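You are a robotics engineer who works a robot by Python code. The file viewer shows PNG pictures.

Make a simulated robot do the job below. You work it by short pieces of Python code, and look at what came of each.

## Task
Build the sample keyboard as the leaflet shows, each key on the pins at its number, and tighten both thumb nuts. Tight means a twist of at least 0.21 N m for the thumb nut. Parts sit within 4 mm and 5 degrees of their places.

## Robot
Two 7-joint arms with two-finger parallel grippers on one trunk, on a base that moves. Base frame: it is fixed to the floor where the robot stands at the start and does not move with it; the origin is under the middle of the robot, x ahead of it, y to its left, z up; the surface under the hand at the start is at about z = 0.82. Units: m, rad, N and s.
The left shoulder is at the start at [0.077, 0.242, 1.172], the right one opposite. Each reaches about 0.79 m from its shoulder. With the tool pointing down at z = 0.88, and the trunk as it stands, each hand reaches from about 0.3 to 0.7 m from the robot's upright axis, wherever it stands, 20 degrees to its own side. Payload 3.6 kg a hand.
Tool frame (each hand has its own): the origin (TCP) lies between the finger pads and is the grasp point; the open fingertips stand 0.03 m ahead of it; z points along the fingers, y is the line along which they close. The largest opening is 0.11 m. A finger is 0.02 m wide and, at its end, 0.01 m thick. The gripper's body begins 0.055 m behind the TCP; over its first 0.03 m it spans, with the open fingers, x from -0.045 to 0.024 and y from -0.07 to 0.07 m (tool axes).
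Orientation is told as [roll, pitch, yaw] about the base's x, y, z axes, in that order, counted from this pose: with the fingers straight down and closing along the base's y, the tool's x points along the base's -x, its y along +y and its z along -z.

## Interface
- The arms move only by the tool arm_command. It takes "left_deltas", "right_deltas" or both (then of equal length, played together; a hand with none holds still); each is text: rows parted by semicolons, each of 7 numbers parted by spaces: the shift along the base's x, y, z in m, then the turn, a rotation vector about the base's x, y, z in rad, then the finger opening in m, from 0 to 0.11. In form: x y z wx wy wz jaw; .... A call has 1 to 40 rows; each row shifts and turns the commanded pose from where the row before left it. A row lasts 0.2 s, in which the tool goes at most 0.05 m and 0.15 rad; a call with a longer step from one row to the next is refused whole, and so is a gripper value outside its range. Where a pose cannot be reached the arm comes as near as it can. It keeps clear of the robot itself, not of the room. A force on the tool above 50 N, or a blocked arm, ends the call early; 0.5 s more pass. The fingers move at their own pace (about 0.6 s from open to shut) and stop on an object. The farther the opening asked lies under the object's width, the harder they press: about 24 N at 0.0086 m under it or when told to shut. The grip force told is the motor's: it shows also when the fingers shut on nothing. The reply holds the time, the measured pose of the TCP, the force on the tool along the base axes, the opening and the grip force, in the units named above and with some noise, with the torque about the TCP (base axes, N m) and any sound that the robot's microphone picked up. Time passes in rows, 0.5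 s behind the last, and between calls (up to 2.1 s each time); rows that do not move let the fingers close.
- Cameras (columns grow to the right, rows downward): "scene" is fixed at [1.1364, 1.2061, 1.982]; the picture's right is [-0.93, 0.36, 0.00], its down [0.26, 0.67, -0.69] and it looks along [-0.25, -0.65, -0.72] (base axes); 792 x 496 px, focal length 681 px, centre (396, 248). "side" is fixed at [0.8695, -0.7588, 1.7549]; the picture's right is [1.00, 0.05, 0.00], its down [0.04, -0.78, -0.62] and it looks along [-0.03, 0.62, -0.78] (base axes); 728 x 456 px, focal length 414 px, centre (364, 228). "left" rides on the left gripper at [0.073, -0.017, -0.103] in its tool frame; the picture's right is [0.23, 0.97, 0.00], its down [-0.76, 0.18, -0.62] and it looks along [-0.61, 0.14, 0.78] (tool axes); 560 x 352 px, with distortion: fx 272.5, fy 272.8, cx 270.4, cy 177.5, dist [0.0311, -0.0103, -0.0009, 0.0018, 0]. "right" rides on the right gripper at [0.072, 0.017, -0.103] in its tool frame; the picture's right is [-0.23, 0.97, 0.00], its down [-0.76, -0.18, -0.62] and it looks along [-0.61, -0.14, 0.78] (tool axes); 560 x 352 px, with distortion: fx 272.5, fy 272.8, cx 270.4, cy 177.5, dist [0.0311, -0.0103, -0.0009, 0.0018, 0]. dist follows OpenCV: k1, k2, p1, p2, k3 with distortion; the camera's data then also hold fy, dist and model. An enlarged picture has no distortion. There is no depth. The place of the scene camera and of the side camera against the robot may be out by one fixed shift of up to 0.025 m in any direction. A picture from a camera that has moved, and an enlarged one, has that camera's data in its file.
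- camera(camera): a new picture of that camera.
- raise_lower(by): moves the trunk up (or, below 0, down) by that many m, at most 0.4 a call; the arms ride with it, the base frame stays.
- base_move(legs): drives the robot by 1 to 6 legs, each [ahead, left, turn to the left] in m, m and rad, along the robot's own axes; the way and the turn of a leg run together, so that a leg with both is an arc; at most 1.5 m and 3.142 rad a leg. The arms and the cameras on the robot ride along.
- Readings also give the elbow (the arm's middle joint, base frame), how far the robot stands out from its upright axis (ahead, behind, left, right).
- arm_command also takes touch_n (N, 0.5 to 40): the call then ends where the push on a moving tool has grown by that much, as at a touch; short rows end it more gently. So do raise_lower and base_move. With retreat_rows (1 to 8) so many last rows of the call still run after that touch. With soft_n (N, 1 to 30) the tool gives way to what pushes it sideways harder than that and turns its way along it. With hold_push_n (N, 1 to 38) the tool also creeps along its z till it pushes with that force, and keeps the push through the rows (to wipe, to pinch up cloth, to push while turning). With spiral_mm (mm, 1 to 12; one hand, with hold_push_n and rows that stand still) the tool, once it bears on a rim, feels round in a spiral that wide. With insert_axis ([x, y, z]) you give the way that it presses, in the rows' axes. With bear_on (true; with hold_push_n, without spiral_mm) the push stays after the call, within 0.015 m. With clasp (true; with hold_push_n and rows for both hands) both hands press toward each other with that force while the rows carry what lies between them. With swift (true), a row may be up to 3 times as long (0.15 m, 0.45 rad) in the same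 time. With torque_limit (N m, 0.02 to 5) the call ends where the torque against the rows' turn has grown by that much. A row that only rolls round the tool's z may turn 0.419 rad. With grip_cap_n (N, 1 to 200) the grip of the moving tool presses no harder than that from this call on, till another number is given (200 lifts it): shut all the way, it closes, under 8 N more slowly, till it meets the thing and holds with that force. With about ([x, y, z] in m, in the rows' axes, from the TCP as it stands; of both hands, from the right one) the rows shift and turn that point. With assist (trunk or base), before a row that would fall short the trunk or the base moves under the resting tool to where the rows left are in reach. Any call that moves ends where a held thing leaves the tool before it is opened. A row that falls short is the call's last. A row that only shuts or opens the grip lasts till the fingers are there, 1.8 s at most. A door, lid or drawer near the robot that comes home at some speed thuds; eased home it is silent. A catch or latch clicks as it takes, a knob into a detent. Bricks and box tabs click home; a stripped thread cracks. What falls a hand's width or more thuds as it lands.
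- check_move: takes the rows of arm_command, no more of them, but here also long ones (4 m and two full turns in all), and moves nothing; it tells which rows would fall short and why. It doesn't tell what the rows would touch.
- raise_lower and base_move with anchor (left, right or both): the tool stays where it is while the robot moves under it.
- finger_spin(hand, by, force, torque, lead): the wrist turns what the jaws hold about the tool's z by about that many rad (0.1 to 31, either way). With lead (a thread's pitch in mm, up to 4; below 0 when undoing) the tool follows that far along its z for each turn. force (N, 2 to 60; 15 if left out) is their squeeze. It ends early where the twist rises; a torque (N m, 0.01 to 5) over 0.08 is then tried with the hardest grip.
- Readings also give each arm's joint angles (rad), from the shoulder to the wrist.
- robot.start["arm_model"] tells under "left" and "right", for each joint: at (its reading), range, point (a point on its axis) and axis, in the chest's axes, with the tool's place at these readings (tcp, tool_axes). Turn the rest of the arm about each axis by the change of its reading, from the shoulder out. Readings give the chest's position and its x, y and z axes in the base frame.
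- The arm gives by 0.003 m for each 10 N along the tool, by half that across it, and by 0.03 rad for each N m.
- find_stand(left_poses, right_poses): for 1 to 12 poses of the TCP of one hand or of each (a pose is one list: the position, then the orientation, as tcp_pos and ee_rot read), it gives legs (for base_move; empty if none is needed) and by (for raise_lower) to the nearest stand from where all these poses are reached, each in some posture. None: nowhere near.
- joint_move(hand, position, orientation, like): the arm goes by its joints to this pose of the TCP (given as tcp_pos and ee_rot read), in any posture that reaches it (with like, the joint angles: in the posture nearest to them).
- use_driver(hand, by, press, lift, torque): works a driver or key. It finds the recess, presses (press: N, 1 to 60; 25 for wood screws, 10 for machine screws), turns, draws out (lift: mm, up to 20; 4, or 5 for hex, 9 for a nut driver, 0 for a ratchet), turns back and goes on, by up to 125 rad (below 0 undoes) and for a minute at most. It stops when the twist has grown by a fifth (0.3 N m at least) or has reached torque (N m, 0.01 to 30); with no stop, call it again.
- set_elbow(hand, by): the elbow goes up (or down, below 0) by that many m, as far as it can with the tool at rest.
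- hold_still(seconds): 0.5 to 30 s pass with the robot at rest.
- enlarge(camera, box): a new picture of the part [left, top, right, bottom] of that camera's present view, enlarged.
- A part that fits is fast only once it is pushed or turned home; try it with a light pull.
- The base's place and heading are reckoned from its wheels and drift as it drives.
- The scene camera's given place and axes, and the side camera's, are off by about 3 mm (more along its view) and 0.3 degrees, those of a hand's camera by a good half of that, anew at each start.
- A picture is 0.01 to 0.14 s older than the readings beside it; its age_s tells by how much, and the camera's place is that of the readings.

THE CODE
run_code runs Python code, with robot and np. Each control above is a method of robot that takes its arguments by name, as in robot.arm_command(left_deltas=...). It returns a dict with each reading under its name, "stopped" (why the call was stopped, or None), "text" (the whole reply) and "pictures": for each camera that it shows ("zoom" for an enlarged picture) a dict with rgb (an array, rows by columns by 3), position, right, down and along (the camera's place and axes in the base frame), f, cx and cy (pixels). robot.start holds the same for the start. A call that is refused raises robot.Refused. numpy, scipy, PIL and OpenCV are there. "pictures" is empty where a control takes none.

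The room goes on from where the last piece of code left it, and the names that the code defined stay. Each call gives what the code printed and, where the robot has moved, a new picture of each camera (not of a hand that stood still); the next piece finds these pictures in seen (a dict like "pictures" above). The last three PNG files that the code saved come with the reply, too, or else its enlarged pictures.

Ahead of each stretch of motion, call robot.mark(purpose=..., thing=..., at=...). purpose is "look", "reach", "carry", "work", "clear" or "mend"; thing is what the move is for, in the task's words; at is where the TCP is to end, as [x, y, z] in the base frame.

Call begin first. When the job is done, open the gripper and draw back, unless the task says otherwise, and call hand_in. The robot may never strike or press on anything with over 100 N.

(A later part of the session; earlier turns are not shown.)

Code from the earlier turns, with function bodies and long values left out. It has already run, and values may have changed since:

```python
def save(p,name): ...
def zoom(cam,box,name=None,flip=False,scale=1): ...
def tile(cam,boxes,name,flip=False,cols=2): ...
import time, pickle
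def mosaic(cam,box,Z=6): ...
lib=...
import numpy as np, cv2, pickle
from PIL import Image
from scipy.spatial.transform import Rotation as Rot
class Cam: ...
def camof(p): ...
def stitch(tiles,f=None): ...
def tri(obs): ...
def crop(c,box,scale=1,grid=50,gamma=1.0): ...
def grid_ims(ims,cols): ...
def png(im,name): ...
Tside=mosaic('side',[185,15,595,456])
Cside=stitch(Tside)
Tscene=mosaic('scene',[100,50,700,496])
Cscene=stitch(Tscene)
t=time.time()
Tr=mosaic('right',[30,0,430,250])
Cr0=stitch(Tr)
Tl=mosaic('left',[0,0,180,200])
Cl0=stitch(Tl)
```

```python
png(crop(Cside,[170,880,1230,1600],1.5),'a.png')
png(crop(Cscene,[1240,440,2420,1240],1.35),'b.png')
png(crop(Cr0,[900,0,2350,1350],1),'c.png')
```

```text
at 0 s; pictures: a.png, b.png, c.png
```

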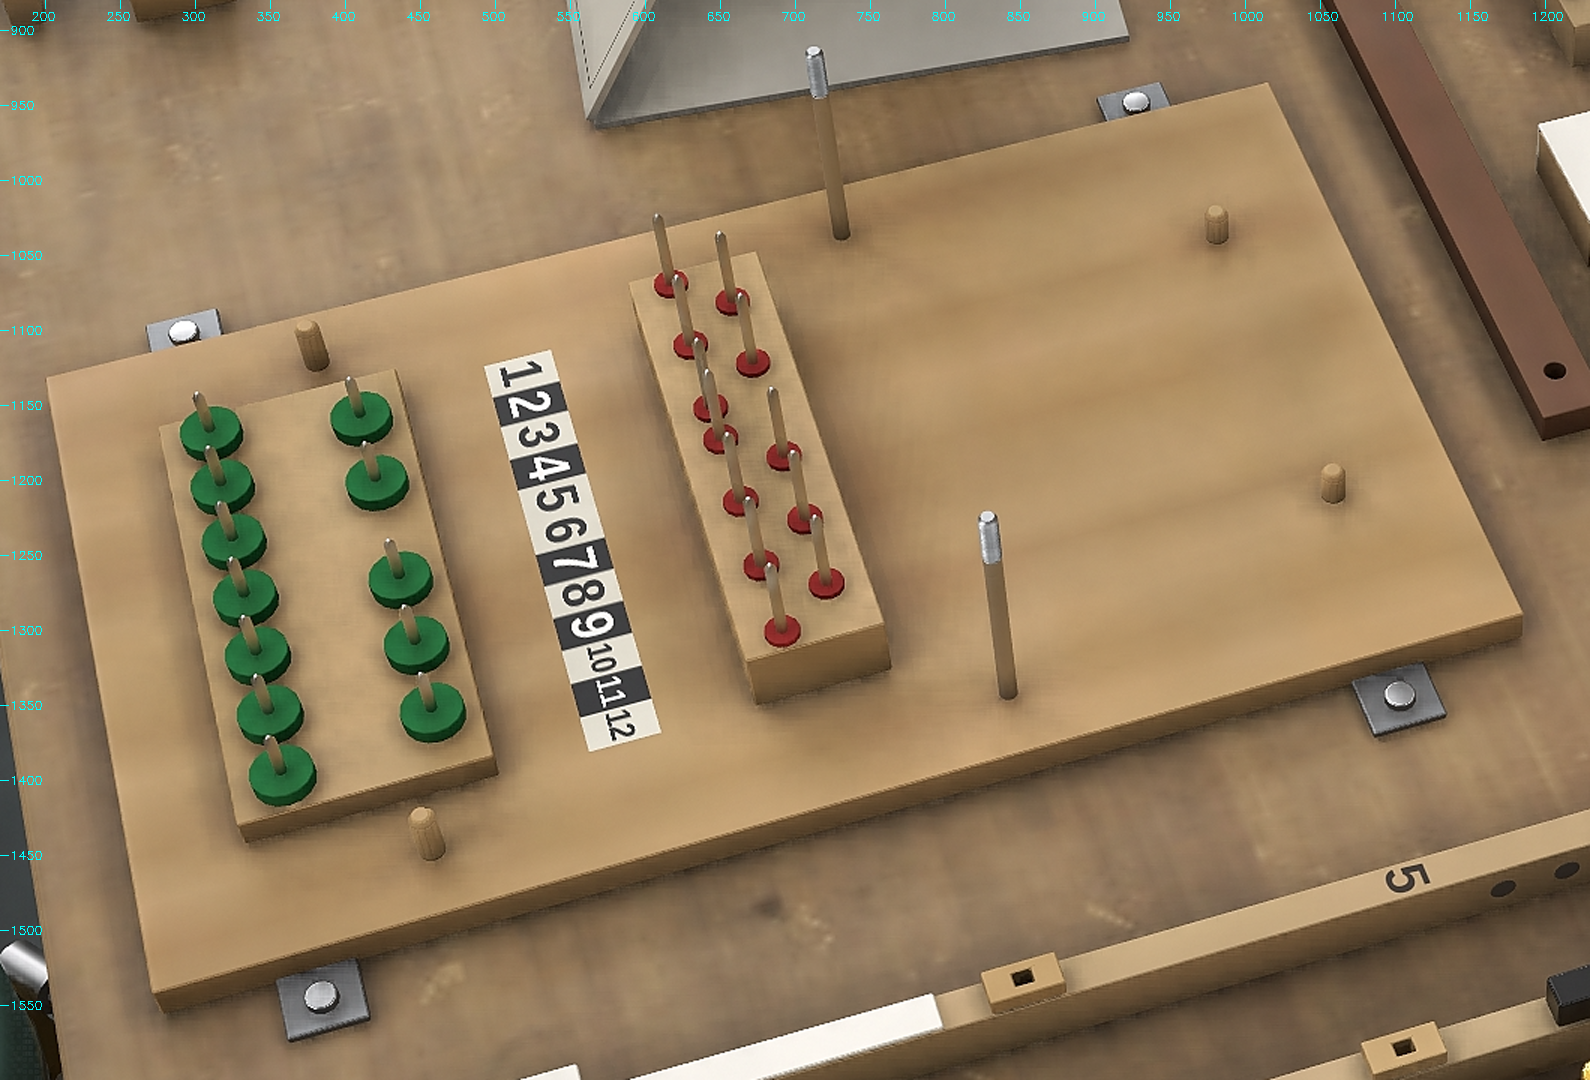

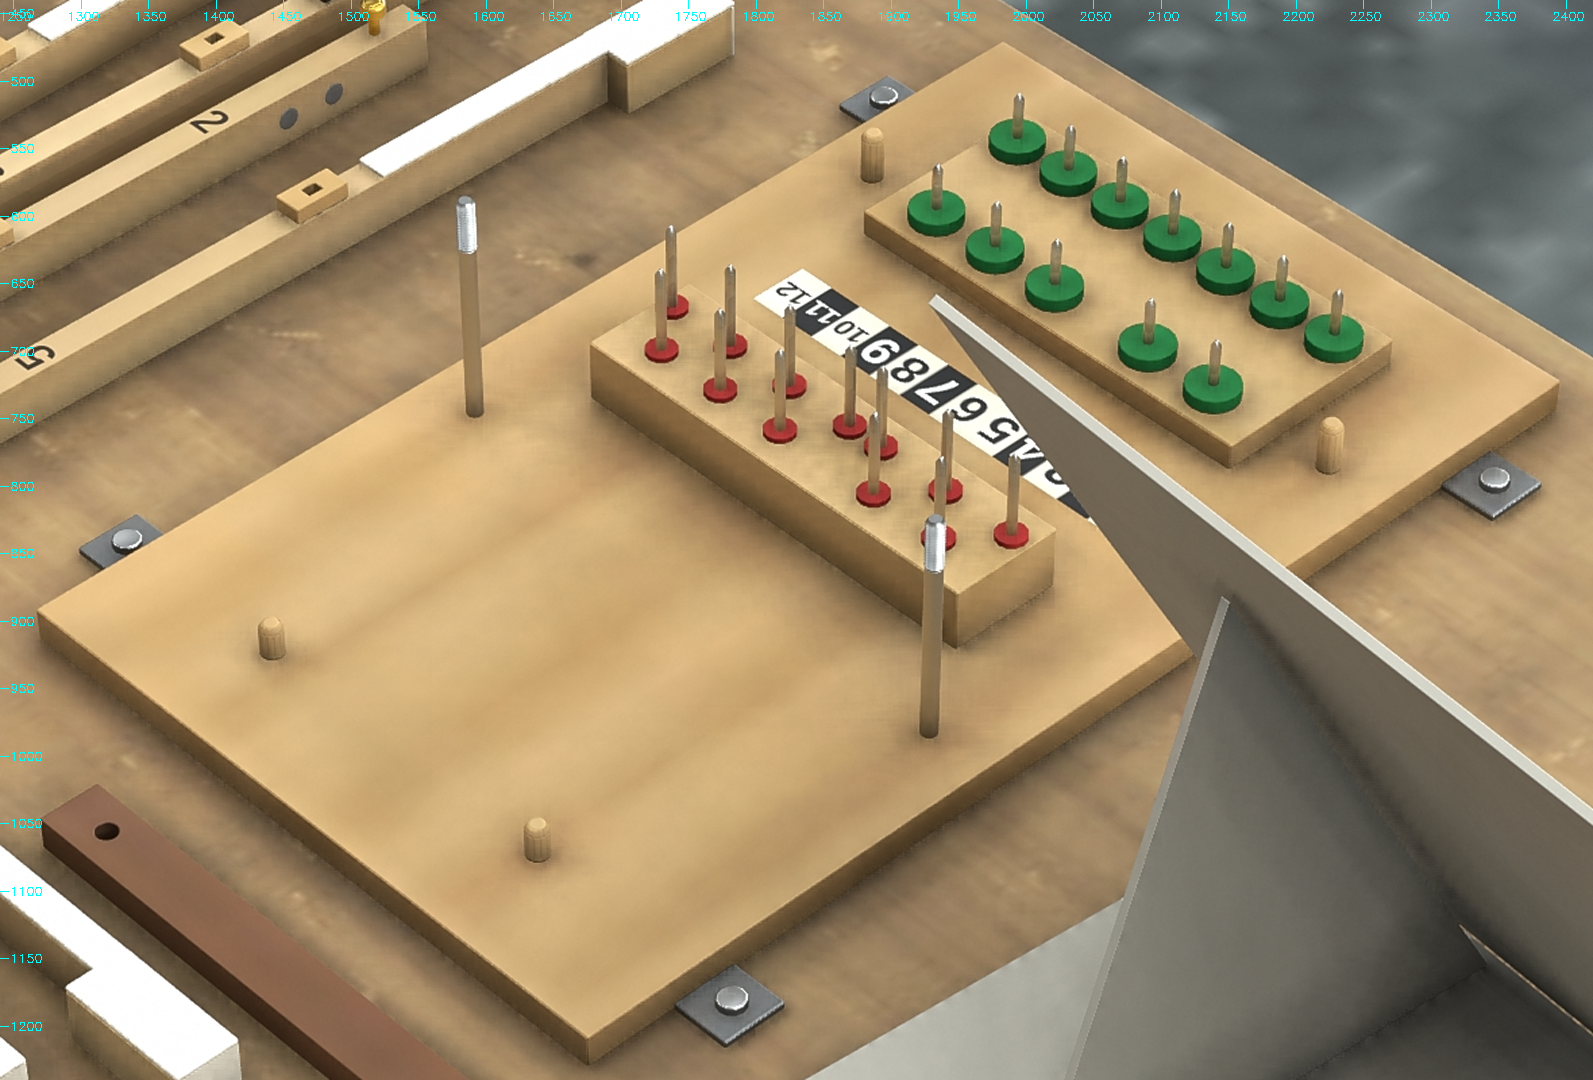

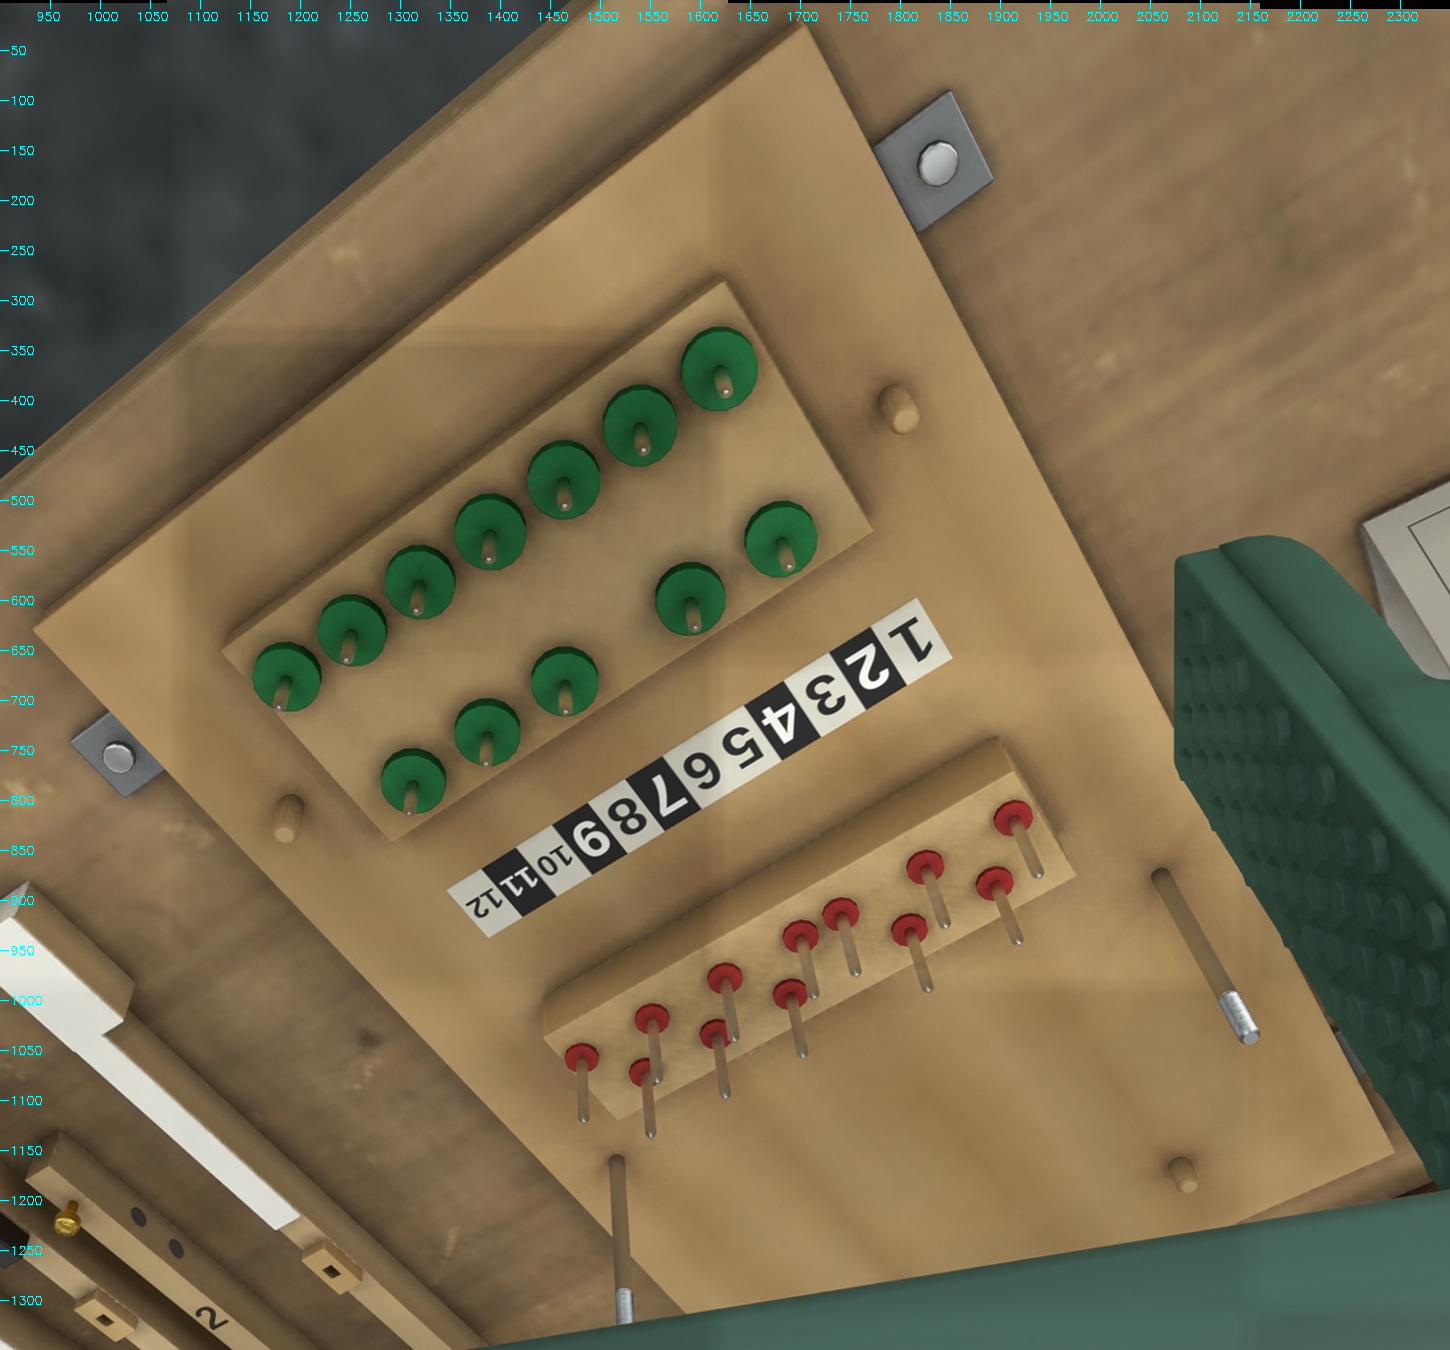

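```python
OB={}
def add(cam,org,sc,d):
    for k,v in d.items(): OB.setdefault(k,{})[cam]=np.array(org)+np.array(v)/sc
add('side',(170,880),1.5,dict(pFL=(47,378),pBL=(1268,83),pBR=(1522,612),pFR=(155,992),tFL=(183,330),tBL=(1135,101),tBR=(1399,693),tFR=(320,994),
 s1f=(484,366),s1b=(551,350),s12b=(661,732),s12f=(589,751),studL=(813,50),studR=(988,516),b1=(657,214),b2=(720,232),b12=(770,563),b11=(815,515),b7=(772,388),
 f1=(197,393),f12=(269,737),f2=(350,377),f11=(423,674),br1f=(629,284),br1b=(755,252),br12b=(885,623),br12f=(748,660),fr1f=(159,427),fr1b=(396,369),fr12b=(492,757),fr12f=(239,823),
 h5=(1022,977),h2=(1404,1047),railR=(1554.5,371)))
add('scene',(1240,440),1.35,dict(pFR=(1003,42),pFL=(1559,383),pBL=(588,1039),pBR=(37,611),tFR=(884,94),tFL=(1495,478),tBL=(732,997),tBR=(127,538),s12f=(802,268),s12b=(753,298),
 studR=(465,201),studL=(934,520),b12=(671,226),b11=(660,270),b1=(1015,455),b2=(941,457),b7=(780,350),f12=(1019,93),f1=(1339,290),f11=(938,164),f2=(1216,340),
 br12b=(591,343),br1b=(957,592),br1f=(1055,529),fr12b=(864,214),fr1b=(1230,445),fr1f=(1392,342),h5=(312,189),h9=(214,38),railR=(107,831)))
add('right',(900,0),1,dict(pFL=(806,26),pFR=(34,630),pBL=(1394,1152),tFL=(939,164),tFR=(118,758),s1f=(917,597),s1b=(953,657),s12b=(488,938),s12f=(446,890),studL=(1250,1037),
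 b1=(1041,876),b2=(1020,942),b12=(584,1120),b11=(651,1135),b7=(803,1055),f1=(726,394),f12=(279,709),f2=(790,568),f11=(409,813),br1f=(1015,771),br1b=(1076,874),br12b=(618,1119),br12f=(544,1037),
 fr1f=(725,281),fr1b=(872,530),fr12b=(392,841),fr12f=(222,651),h5=(333,1272),h9=(104,1320)))
add('left',(0,0),1,dict(s1f=(586,291),s1b=(631,377),s12b=(87,475),s12f=(28,394),studR=(76,951),b1=(591,610),b2=(576,679),b12=(73,695),b11=(162,744),b7=(341,716),f2=(341,154),
 br1f=(651,512),br1b=(724,657),br12b=(211,739),br12f=(108,604),fr1b=(505,184)))
png(crop(Cside,[40,300,1640,1050],1),'a.png')
png(crop(Cside,[250,1100,1750,2550],1),'b.png')
png(crop(Cscene,[600,30,1900,1320],1),'c.png')
```

```text
at 0 s; pictures: a.png, b.png, c.png
```

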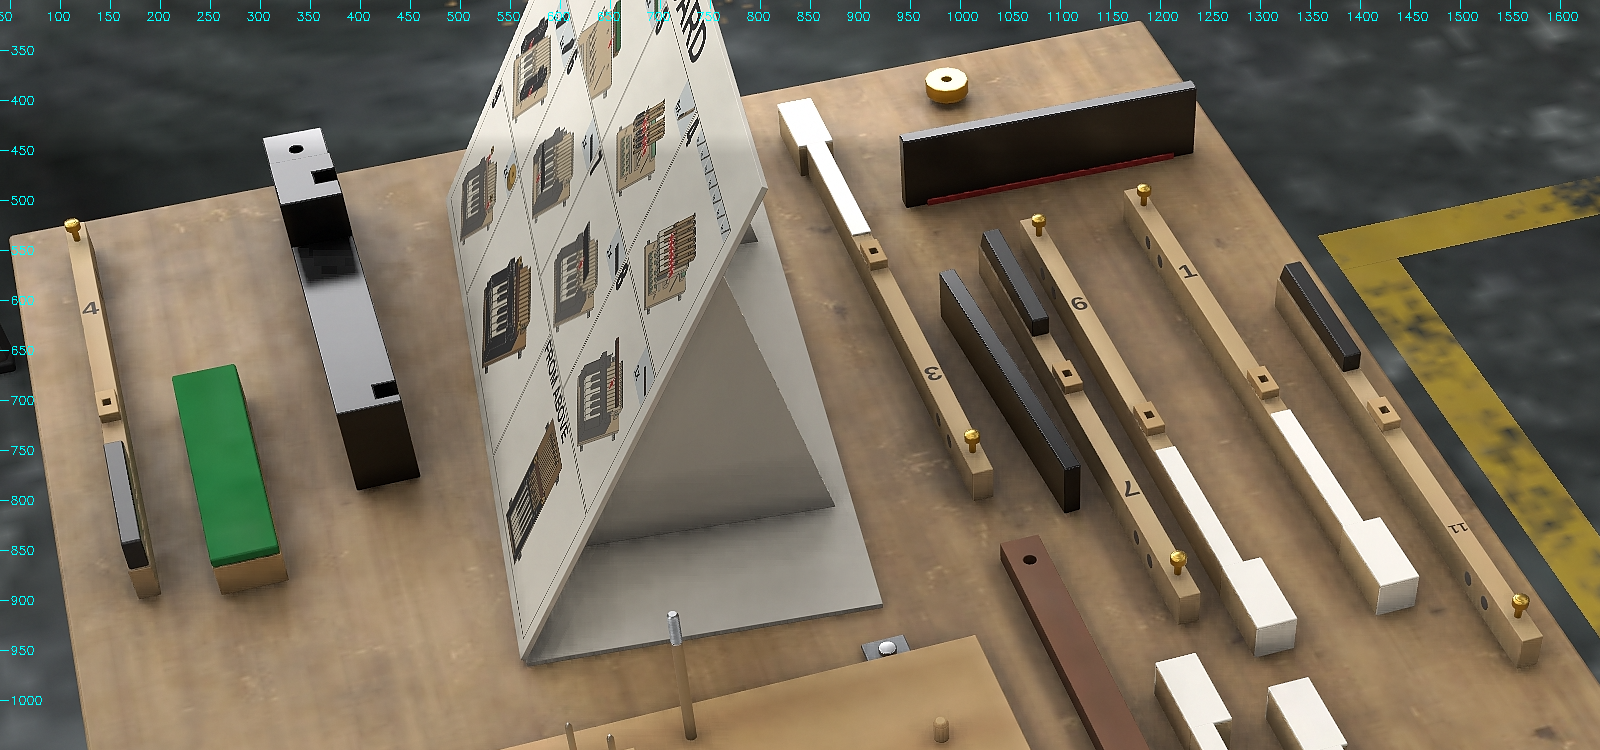

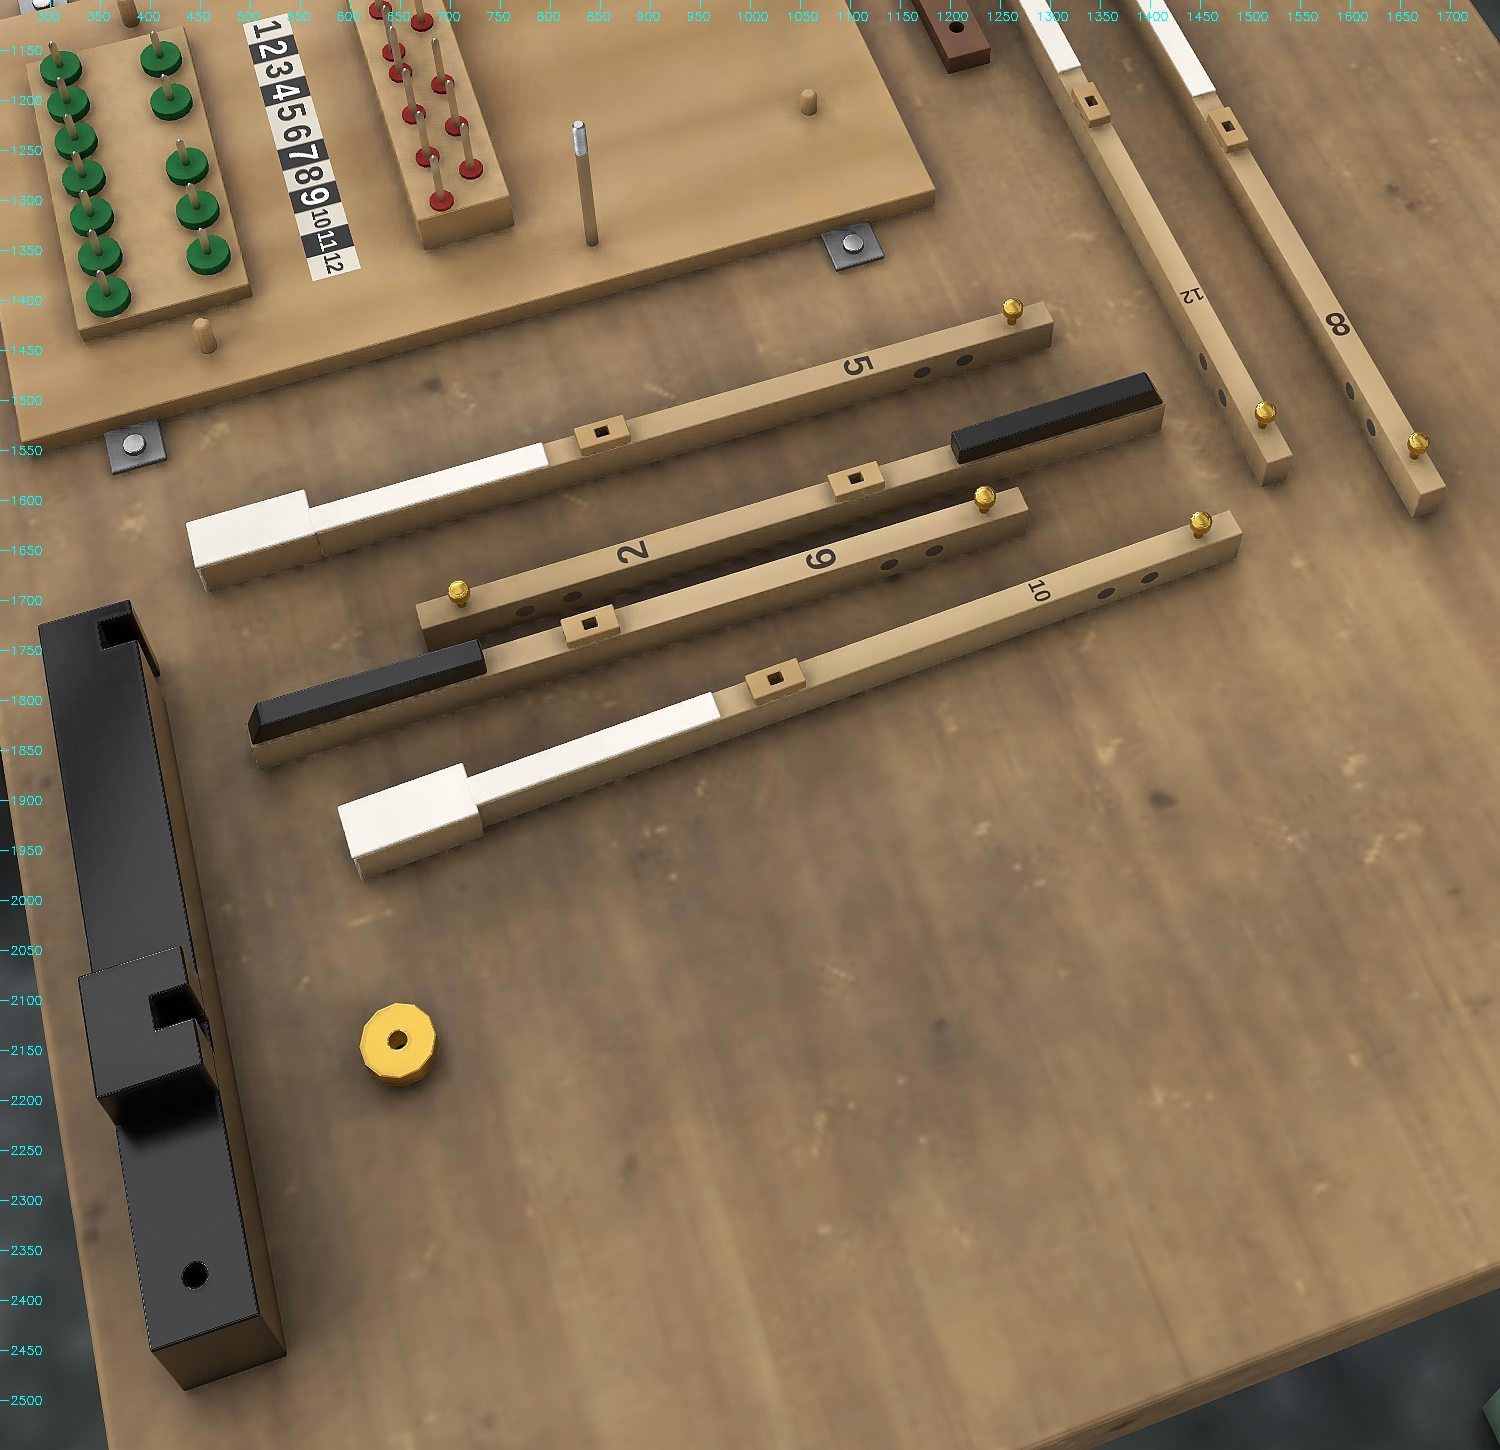

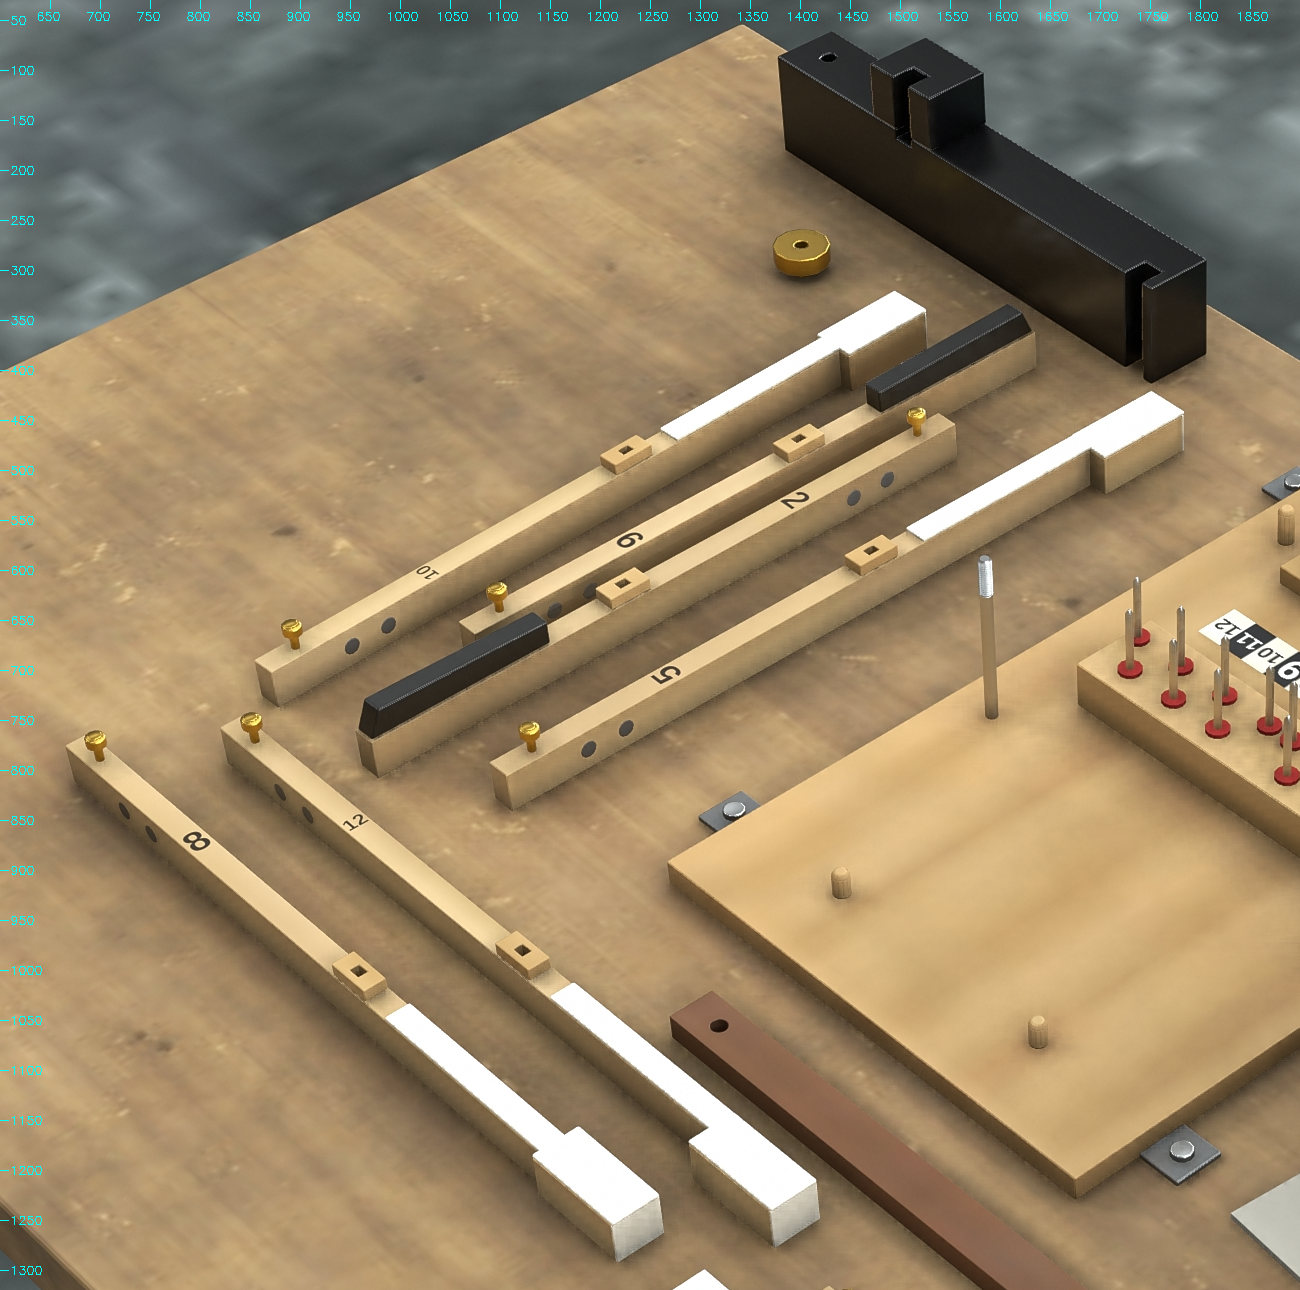

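```python
png(crop(Cscene,[880,1250,2700,2420],1),'a.png')
png(crop(Cscene,[2500,860,3620,1700],1),'b.png')
```

```text
at 0 s; pictures: a.png, b.png
```

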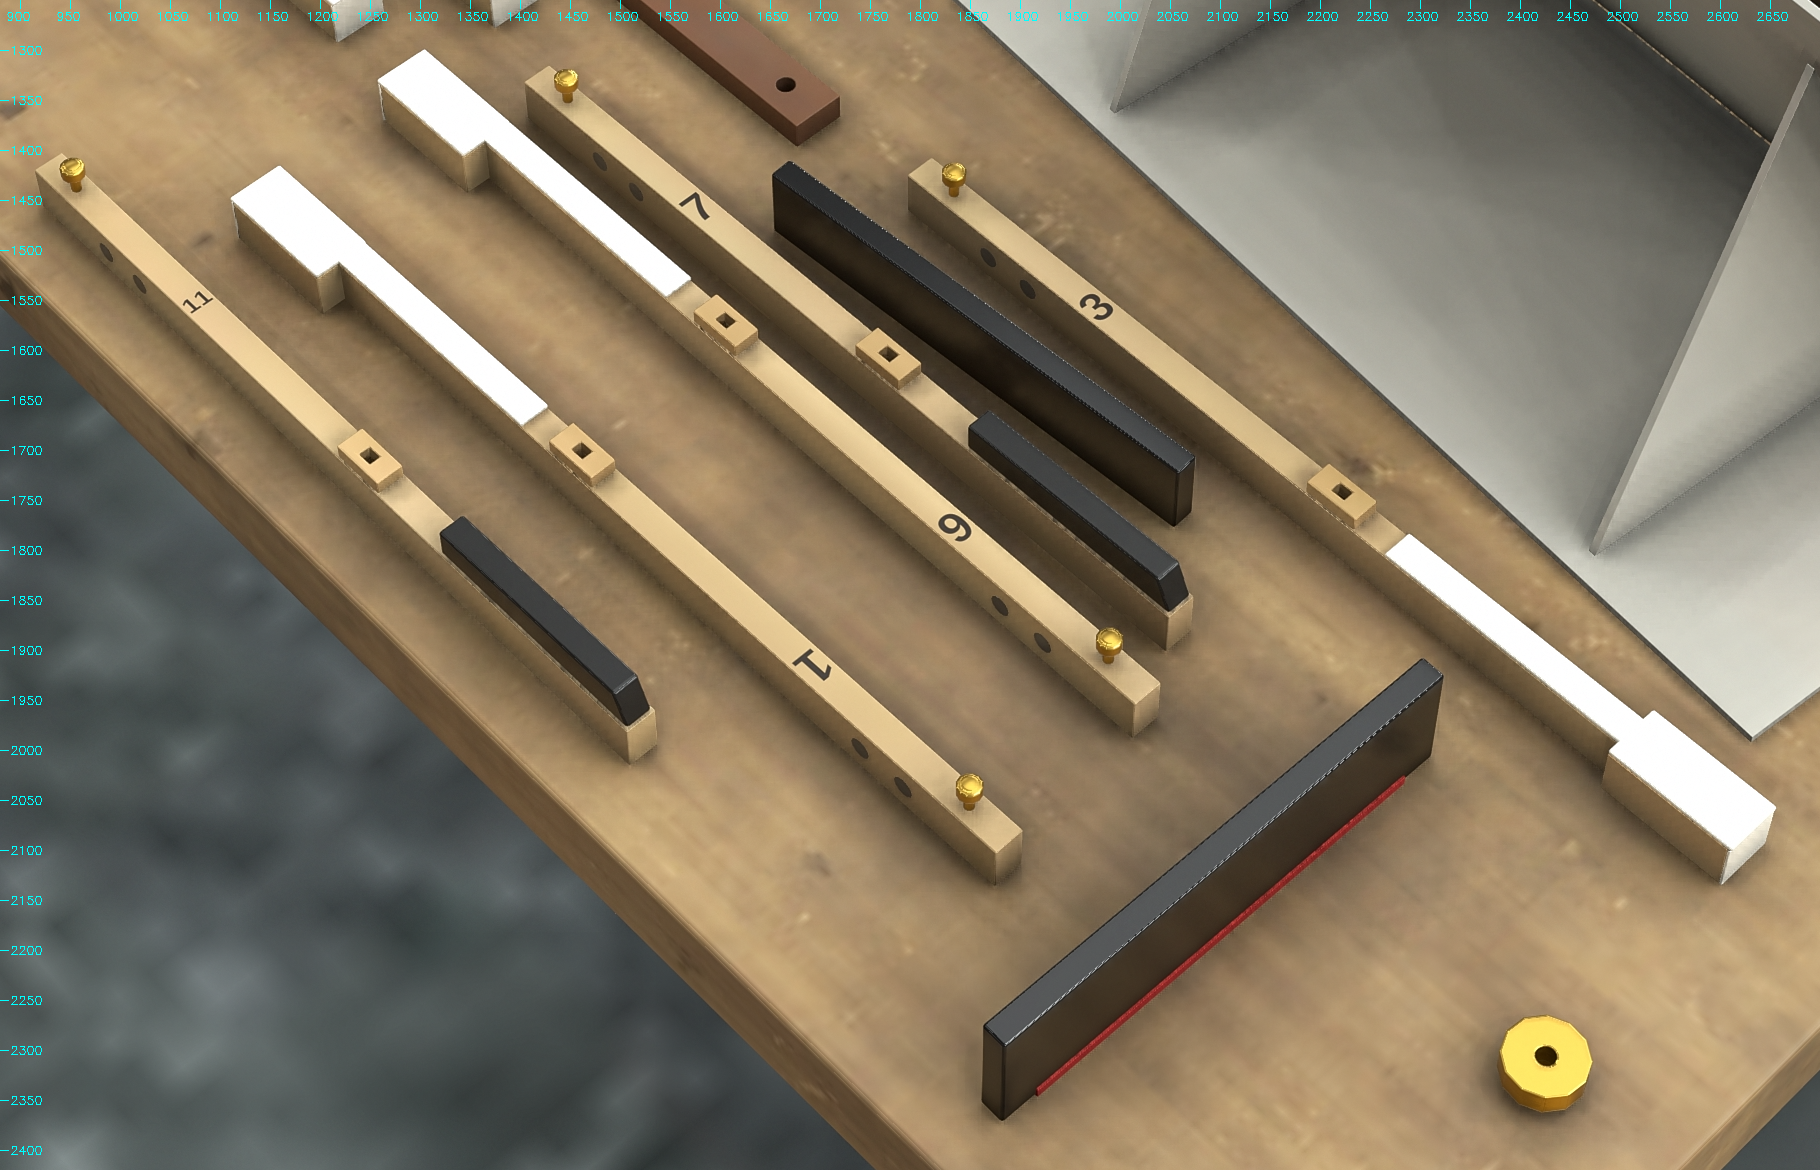

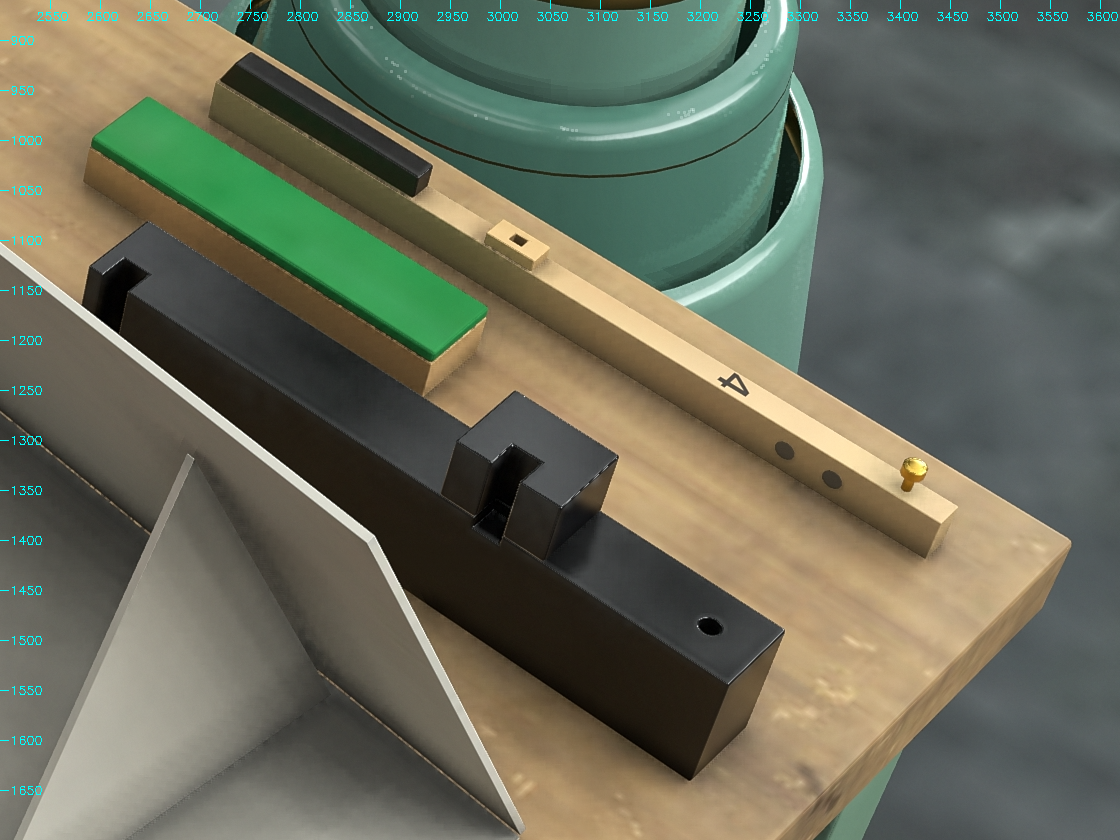

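```python
add('side',(40,300),1,dict(h4=(106.5,402),h3=(873.5,251),h7=(1066.5,373.5),h6=(1148.5,414.5),h1=(1263.5,379),h11=(1384.5,410),railL=(1030,559.5),nutL=(946.5,79),ckLh=(296.5,149),
  lfA=(767,187),k1fa=(1379,586),k1fb=(1418,576),k6fa=(1256,628),k6fb=(1295,618)))
add('side',(250,1100),1,dict(h9=(589.5,623.5),h10=(774.5,678.5),h12=(1091.5,101.5),h8=(1228.5,126.5),nutR=(397.5,1040),ckRh=(195,1275),k5fa=(186,522),k5fb=(200,567),k10fa=(338,807),k10fb=(355,857)))
add('scene',(600,30),1,dict(h10=(626.5,450.5),h2=(623.5,583.5),h12=(522.5,950.5),h8=(359.5,971),nutR=(801.5,244.5),ckRh=(828.5,58),k5fa=(1184,411),k5fb=(1151,391),k10fa=(926,309),k10fb=(894,291)))
add('scene',(880,1250),1,dict(h11=(370.5,455.5),h1=(582.5,450.5),h6=(726.5,320.5),h7=(889,354.5),h3=(1342.5,491.5),railL=(786,85),nutL=(1546.5,1056),k1fa=(279,166),k1fb=(231,199),k6fa=(425,50),k6fb=(378,80)))
add('scene',(2500,860),1,dict(h4=(518.5,240),ckLh=(710,626)))
add('right',(0,0),0.6,dict(ckRh=(105,785)))
OB.pop('lfA')
from scipy.optimize import least_squares
C0={'side':Cside,'scene':Cscene,'right':Cr0,'left':Cl0}
names=[k for k in OB if len(OB[k])>=2]
P0=np.array([tri([(C0[c],uv) for c,uv in OB[k].items()])[0] for k in names])
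cams=['side','scene','right','left']
def unpack(x):
    sh=x[:3]; C={}
    for i,c in enumerate(cams):
        d=x[3+6*i:9+6*i]
        C[c]=C0[c].moved(d[:3]+(sh if i<2 else 0),d[3:])
    return C,x[27:].reshape(-1,3)
def res(x):
    C,P=unpack(x); r=[]
    for j,k in enumerate(names):
        for c,uv in OB[k].items():
            sg=1.0 if not (k[0] in 'bf' and k[1].isdigit()) else 2.0
            r+=list((C[c].proj(P[j])-uv)/sg)
    r+=list(x[:3]/0.015)
    for i in range(4):
        d=x[3+6*i:9+6*i]; s=(0.003,0.004) if i<2 else (0.0016,0.0025)
        r+=list(d[:3]/s[0])+list(d[3:]/s[1])
    hz=np.array([P[names.index('h%d'%i)][2] for i in range(1,13)]); r+=list((hz-hz.mean())/0.0002)
    pz=np.array([P[names.index(k)][2] for k in ['pFL','pFR','pBL','pBR','s1f','s1b','s12f','s12b']]); r+=list((pz-pz.mean())/0.0003)
    return np.array(r)
sol=least_squares(res,np.r_[np.zeros(27),P0.ravel()],loss='soft_l1',x_scale=0.001)
C1,P1=unpack(sol.x); np.set_printoptions(precision=4,suppress=True,linewidth=160)
print('shift',sol.x[:3]); 
for i,c in enumerate(cams): print(c,sol.x[3+6*i:9+6*i])
PT=dict(zip(names,P1))
for k in names: print(k,PT[k],{c:np.round(C1[c].proj(PT[k])-uv,1).tolist() for c,uv in OB[k].items()})
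```

```text
shift [-0.0017 -0.0014 -0.0171]
side [ 0.0008 -0.0003  0.0011  0.0006 -0.0016 -0.0011]
scene [-0.0009  0.0002 -0.0017  0.0006 -0.0053  0.0045]
right [ 0.0008 -0.0002 -0.0022  0.0037  0.002  -0.0011]
left [-0.0008  0.0002  0.0031 -0.0014  0.0006 -0.0018]
pFL [0.4009 0.0259 0.8333] {'side': [-0.1, -0.5], 'scene': [0.2, -1.3], 'right': [0.1, 0.2]}
pBL [0.7887 0.1849 0.8334] {'side': [-0.1, -0.3], 'scene': [-0.7, -1.0], 'right': [0.5, -0.3]}
pBR [ 0.8834 -0.0454  0.8335] {'side': [0.5, -0.3], 'scene': [0.3, -0.4]}
pFR [ 0.4954 -0.2048  0.8334] {'side': [-0.7, -0.8], 'scene': [-0.3, -0.1], 'right': [-0.1, 0.3]}
tFL [0.4373 0.0542 0.827 ] {'side': [0.3, 0.5], 'scene': [-0.2, -0.5], 'right': [0.3, -0.2]}
tBL [0.7426 0.1794 0.8273] {'side': [0.3, 0.1], 'scene': [0.2, -0.1]}
tBR [ 0.8466 -0.0744  0.8274] {'side': [0.3, 0.1], 'scene': [0.2, -0.1]}
tFR [ 0.541  -0.1996  0.8274] {'side': [0.1, -0.1], 'scene': [0.3, 0.2], 'right': [-0.2, 0.1]}
s1f [0.5424 0.0379 0.8338] {'side': [0.3, 0.3], 'right': [-0.5, -0.1], 'left': [0.6, -0.1]}
s1b [0.5628 0.0463 0.8337] {'side': [0.1, 0.1], 'right': [-0.4, 0.0], 'left': [0.4, -0.1]}
s12b [ 0.6254 -0.1061  0.8338] {'side': [0.8, 0.4], 'scene': [-0.3, 0.3], 'right': [0.4, -0.4], 'left': [-0.2, -0.4]}
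s12f [ 0.6048 -0.1145  0.8337] {'side': [0.5, 0.7], 'scene': [0.0, 0.7], 'right': [0.4, -0.3], 'left': [-0.3, -0.1]}
studL [0.6506 0.1036 0.9172] {'side': [0.7, 1.0], 'scene': [0.6, -0.4], 'right': [0.3, 0.1]}
studR [ 0.7278 -0.0851  0.9172] {'side': [-0.5, 0.3], 'scene': [0.1, 0.3], 'left': [-0.0, 0.5]}
b1 [0.6041 0.056  0.8895] {'side': [-0.3, 0.1], 'scene': [0.2, -0.5], 'right': [-0.5, -0.5], 'left': [0.4, 0.9]}
b2 [0.6252 0.0492 0.8896] {'side': [-0.5, -0.0], 'scene': [0.3, 0.1], 'right': [-0.4, 0.9], 'left': [0.5, -0.2]}
b12 [ 0.6612 -0.0838  0.8894] {'side': [-0.7, 0.7], 'scene': [0.3, 0.6], 'right': [0.3, 0.9], 'left': [-0.1, -0.1]}
b11 [ 0.6719 -0.065   0.8893] {'side': [-0.4, 1.0], 'scene': [0.5, 0.0], 'right': [0.4, 0.7], 'left': [0.1, -0.0]}
b7 [ 0.6516 -0.0152  0.8892] {'side': [-0.2, 0.5], 'scene': [0.1, 0.5], 'right': [0.6, 0.5], 'left': [-0.4, -0.3]}
f1 [ 0.4664 -0.0061  0.8657] {'side': [0.2, -0.1], 'scene': [-1.1, -0.4], 'right': [0.2, -0.6]}
f12 [ 0.5199 -0.1366  0.8656] {'side': [-0.2, -0.6], 'scene': [-0.5, 0.4], 'right': [-0.3, -0.1]}
f2 [0.5124 0.0029 0.8656] {'side': [-0.5, 0.4], 'scene': [0.2, 0.3], 'right': [0.1, -0.9], 'left': [-0.4, 1.2]}
f11 [ 0.5591 -0.1114  0.8652] {'side': [-1.7, 0.0], 'scene': [-0.4, 0.9], 'right': [0.1, 0.5]}
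br1f [0.5901 0.0573 0.8557] {'side': [0.4, -0.9], 'scene': [0.6, 1.8], 'right': [-0.4, -1.0], 'left': [-1.1, 1.0]}
br1b [0.6289 0.0729 0.8564] {'side': [0.3, -0.6], 'scene': [0.5, 0.5], 'right': [-0.3, 0.5], 'left': [-0.1, -0.3]}
br12b [ 0.691  -0.0781  0.8561] {'side': [-0.8, 0.1], 'scene': [-0.4, 0.1], 'right': [0.1, 0.5], 'left': [0.2, -0.2]}
br12f [ 0.652  -0.0942  0.8559] {'side': [-0.8, 0.2], 'right': [-0.1, 0.2], 'left': [0.2, 0.3]}
fr1f [ 0.4475 -0.0012  0.8426] {'side': [0.6, 0.0], 'scene': [0.3, -0.2], 'right': [-0.1, -0.0]}
fr1b [0.5172 0.0269 0.8431] {'side': [-0.7, 0.2], 'scene': [0.0, 0.5], 'right': [0.2, 1.4], 'left': [0.0, -0.5]}
fr12b [ 0.5792 -0.124   0.8423] {'side': [1.1, 0.1], 'scene': [0.3, -0.6], 'right': [0.0, -0.3]}
fr12f [ 0.5096 -0.1524  0.8433] {'side': [-0.3, 0.2], 'right': [0.2, 0.1]}
h5 [ 0.7454 -0.1955  0.8474] {'side': [0.9, -0.3], 'scene': [-0.0, 0.4], 'right': [-0.7, -0.9]}
h2 [ 0.8539 -0.2128  0.8473] {'side': [-0.2, -0.1], 'scene': [-0.2, 0.0]}
railR [0.8912 0.0552 0.8335] {'side': [0.0, 0.0], 'scene': [0.0, -0.0]}
h9 [ 0.7504 -0.2866  0.8474] {'scene': [0.2, -0.1], 'right': [0.0, -0.2], 'side': [0.3, 0.1]}
h4 [0.2898 0.3313 0.8473] {'side': [0.1, -0.2], 'scene': [0.0, -0.1]}
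h3 [0.7066 0.4956 0.8473] {'side': [-0.4, -0.1], 'scene': [-0.2, 0.1]}
h7 [0.8273 0.3863 0.8473] {'side': [0.1, -0.3], 'scene': [-0.0, -0.1]}
h6 [0.8747 0.3521 0.8474] {'side': [-0.1, 0.2], 'scene': [-0.1, 0.1]}
h1 [0.9387 0.3872 0.8474] {'side': [-0.8, 0.0], 'scene': [-0.4, 0.1]}
h11 [1.0062 0.3633 0.8474] {'side': [-1.1, 0.1], 'scene': [-0.4, 0.2]}
railL [0.814  0.2446 0.8335] {'side': [-0.3, -0.1], 'scene': [-0.2, 0.1]}
nutL [0.7347 0.7007 0.8358] {'side': [-0.3, -0.1], 'scene': [-0.2, 0.1]}
ckLh [0.3544 0.5388 0.8756] {'side': [-0.1, -0.1], 'scene': [-0.1, 0.0]}
k1fa [1.0005 0.2232 0.8431] {'side': [1.7, 0.1], 'scene': [0.7, -0.1]}
k1fb [1.0207 0.2321 0.8432] {'side': [0.6, 0.1], 'scene': [0.3, -0.1]}
k6fa [0.9352 0.1878 0.8431] {'side': [1.0, 0.1], 'scene': [0.6, -0.1]}
k6fb [0.9556 0.1962 0.8434] {'side': [1.2, 0.1], 'scene': [0.6, -0.1]}
h10 [ 0.826  -0.3067  0.8473] {'side': [0.1, -0.3], 'scene': [0.0, -0.6]}
h12 [ 0.9552 -0.0006  0.8473] {'side': [-0.3, -0.2], 'scene': [-0.3, -0.1]}
h8 [ 1.0186 -0.0125  0.8473] {'side': [-0.7, -0.1], 'scene': [-0.6, 0.0]}
nutR [ 0.6978 -0.4528  0.8355] {'side': [0.1, 0.0], 'scene': [0.1, -0.0]}
ckRh [ 0.6513 -0.5467  0.8754] {'side': [0.3, 0.0], 'scene': [0.2, -0.4], 'right': [0.0, -0.2]}
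k5fa [ 0.5774 -0.2467  0.8436] {'side': [0.0, 0.0], 'scene': [0.0, -0.0]}
k5fb [ 0.5869 -0.2672  0.8434] {'side': [-1.4, -0.3], 'scene': [-2.1, 0.5]}
k10fa [ 0.6621 -0.3679  0.8433] {'side': [-0.2, -0.1], 'scene': [-0.2, 0.1]}
k10fb [ 0.6719 -0.3875  0.8434] {'side': [-0.6, -0.1], 'scene': [-0.8, 0.2]}
at 0 s; pictures: none, as the robot has not moved
```

```python
def u_of(yaw): return np.array([np.cos(yaw),np.sin(yaw),0.]),np.array([-np.sin(yaw),np.cos(yaw),0.])
d=(PT['pBL']-PT['pFL'])+(PT['pBR']-PT['pFR']); e=PT['studL']-PT['studR']+PT['pFL']-PT['pFR']+PT['pBL']-PT['pBR']
print(np.degrees(np.arctan2(d[1],d[0])),np.degrees(np.arctan2(-e[0],e[1])))
FY=(np.arctan2(d[1],d[0])+np.arctan2(-e[0],e[1]))/2
U,V=u_of(FY); Z=np.array([0,0,1.])
FO=(PT['pFL']+PT['pFR'])/2; FO[2]=0.8215
def toF(P): P=np.asarray(P)-FO; return np.stack([P@U,P@V,P@Z],-1)
def frF(q): q=np.asarray(q,float); return FO+q[...,0:1]*U+q[...,1:2]*V+q[...,2:3]*Z
for k in names: print(k,np.round(toF(PT[k])*1000,1))
im=C1['scene'].ortho(frF([0.32,0.08,0.020]),-V,-U,1500,760,0.0009)
im2=C1['side'].ortho(frF([0.32,0.08,0.020]),-V,-U,1500,760,0.0009)
png(np.vstack([im,im2]),'a.png')
```

```text
22.31340854792945 22.29809348207791
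pFL [  0.1 124.7  11.8]
pBL [419.1 124.6  11.9]
pBR [ 419.4 -124.4   12. ]
pFR [  -0.1 -124.7   11.9]
tFL [ 44.4 137.    5.5]
tBL [374.4 137.    5.8]
tBR [ 374.3 -137.3    5.9]
tFR [  44.1 -137.1    5.9]
s1f [135.5  82.   12.3]
s1b [157.5  82.1  12.2]
s12b [157.6 -82.7  12.3]
s12f [135.4 -82.6  12.2]
studL [260.6 101.8  95.7]
studR [ 260.4 -102.2   95.7]
b1 [199.4  75.3  68. ]
b2 [216.4  61.1  68.1]
b12 [199.2 -75.6  67.9]
b11 [216.2 -62.3  67.8]
b7 [216.4  -8.6  67.7]
f1 [48.5 70.2 44.2]
f12 [ 48.5 -70.9  44.1]
f2 [94.5 61.  44.1]
f11 [ 94.2 -62.5  43.7]
br1f [187.   81.9  34.2]
br1b [228.8  81.6  34.9]
br12b [229.  -81.7  34.6]
br12f [186.8 -81.8  34.4]
fr1f [32.8 81.9 21.1]
fr1b [108.   81.4  21.6]
fr12b [108.  -81.7  20.8]
fr12f [ 32.9 -81.6  21.8]
h5 [ 234.7 -210.9   25.9]
h2 [ 328.5 -268.1   25.8]
railR [464.8 -34.4  12. ]
h9 [ 204.7 -297.1   25.9]
h4 [ 13.1 449.4  25.8]
h3 [461.1 443.2  25.8]
h7 [531.3 296.3  25.8]
h6 [562.1 246.6  25.9]
h1 [634.7 254.8  25.9]
h11 [688.1 207.   25.9]
railL [465.2 170.1  12. ]
nutL [564.9 622.2  14.3]
ckLh [151.6 616.8  54.1]
k1fa [629.6  79.7  21.6]
k1fb [651.7  80.2  21.7]
k6fa [555.8  71.7  21.6]
k6fb [577.9  71.6  21.9]
h10 [ 267.1 -344.4   25.8]
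h12 [ 502.8 -110.2   25.8]
h8 [ 556.9 -145.3   25.8]
nutR [  93.  -430.9   14. ]
ckRh [  14.4 -500.2   53.9]
k5fa [  59.8 -194.5   22.1]
k5fb [  60.9 -217.1   21.9]
k10fa [  92.2 -338.8   21.8]
k10fb [  93.9 -360.7   21.9]
at 0 s; pictures: a.png
```

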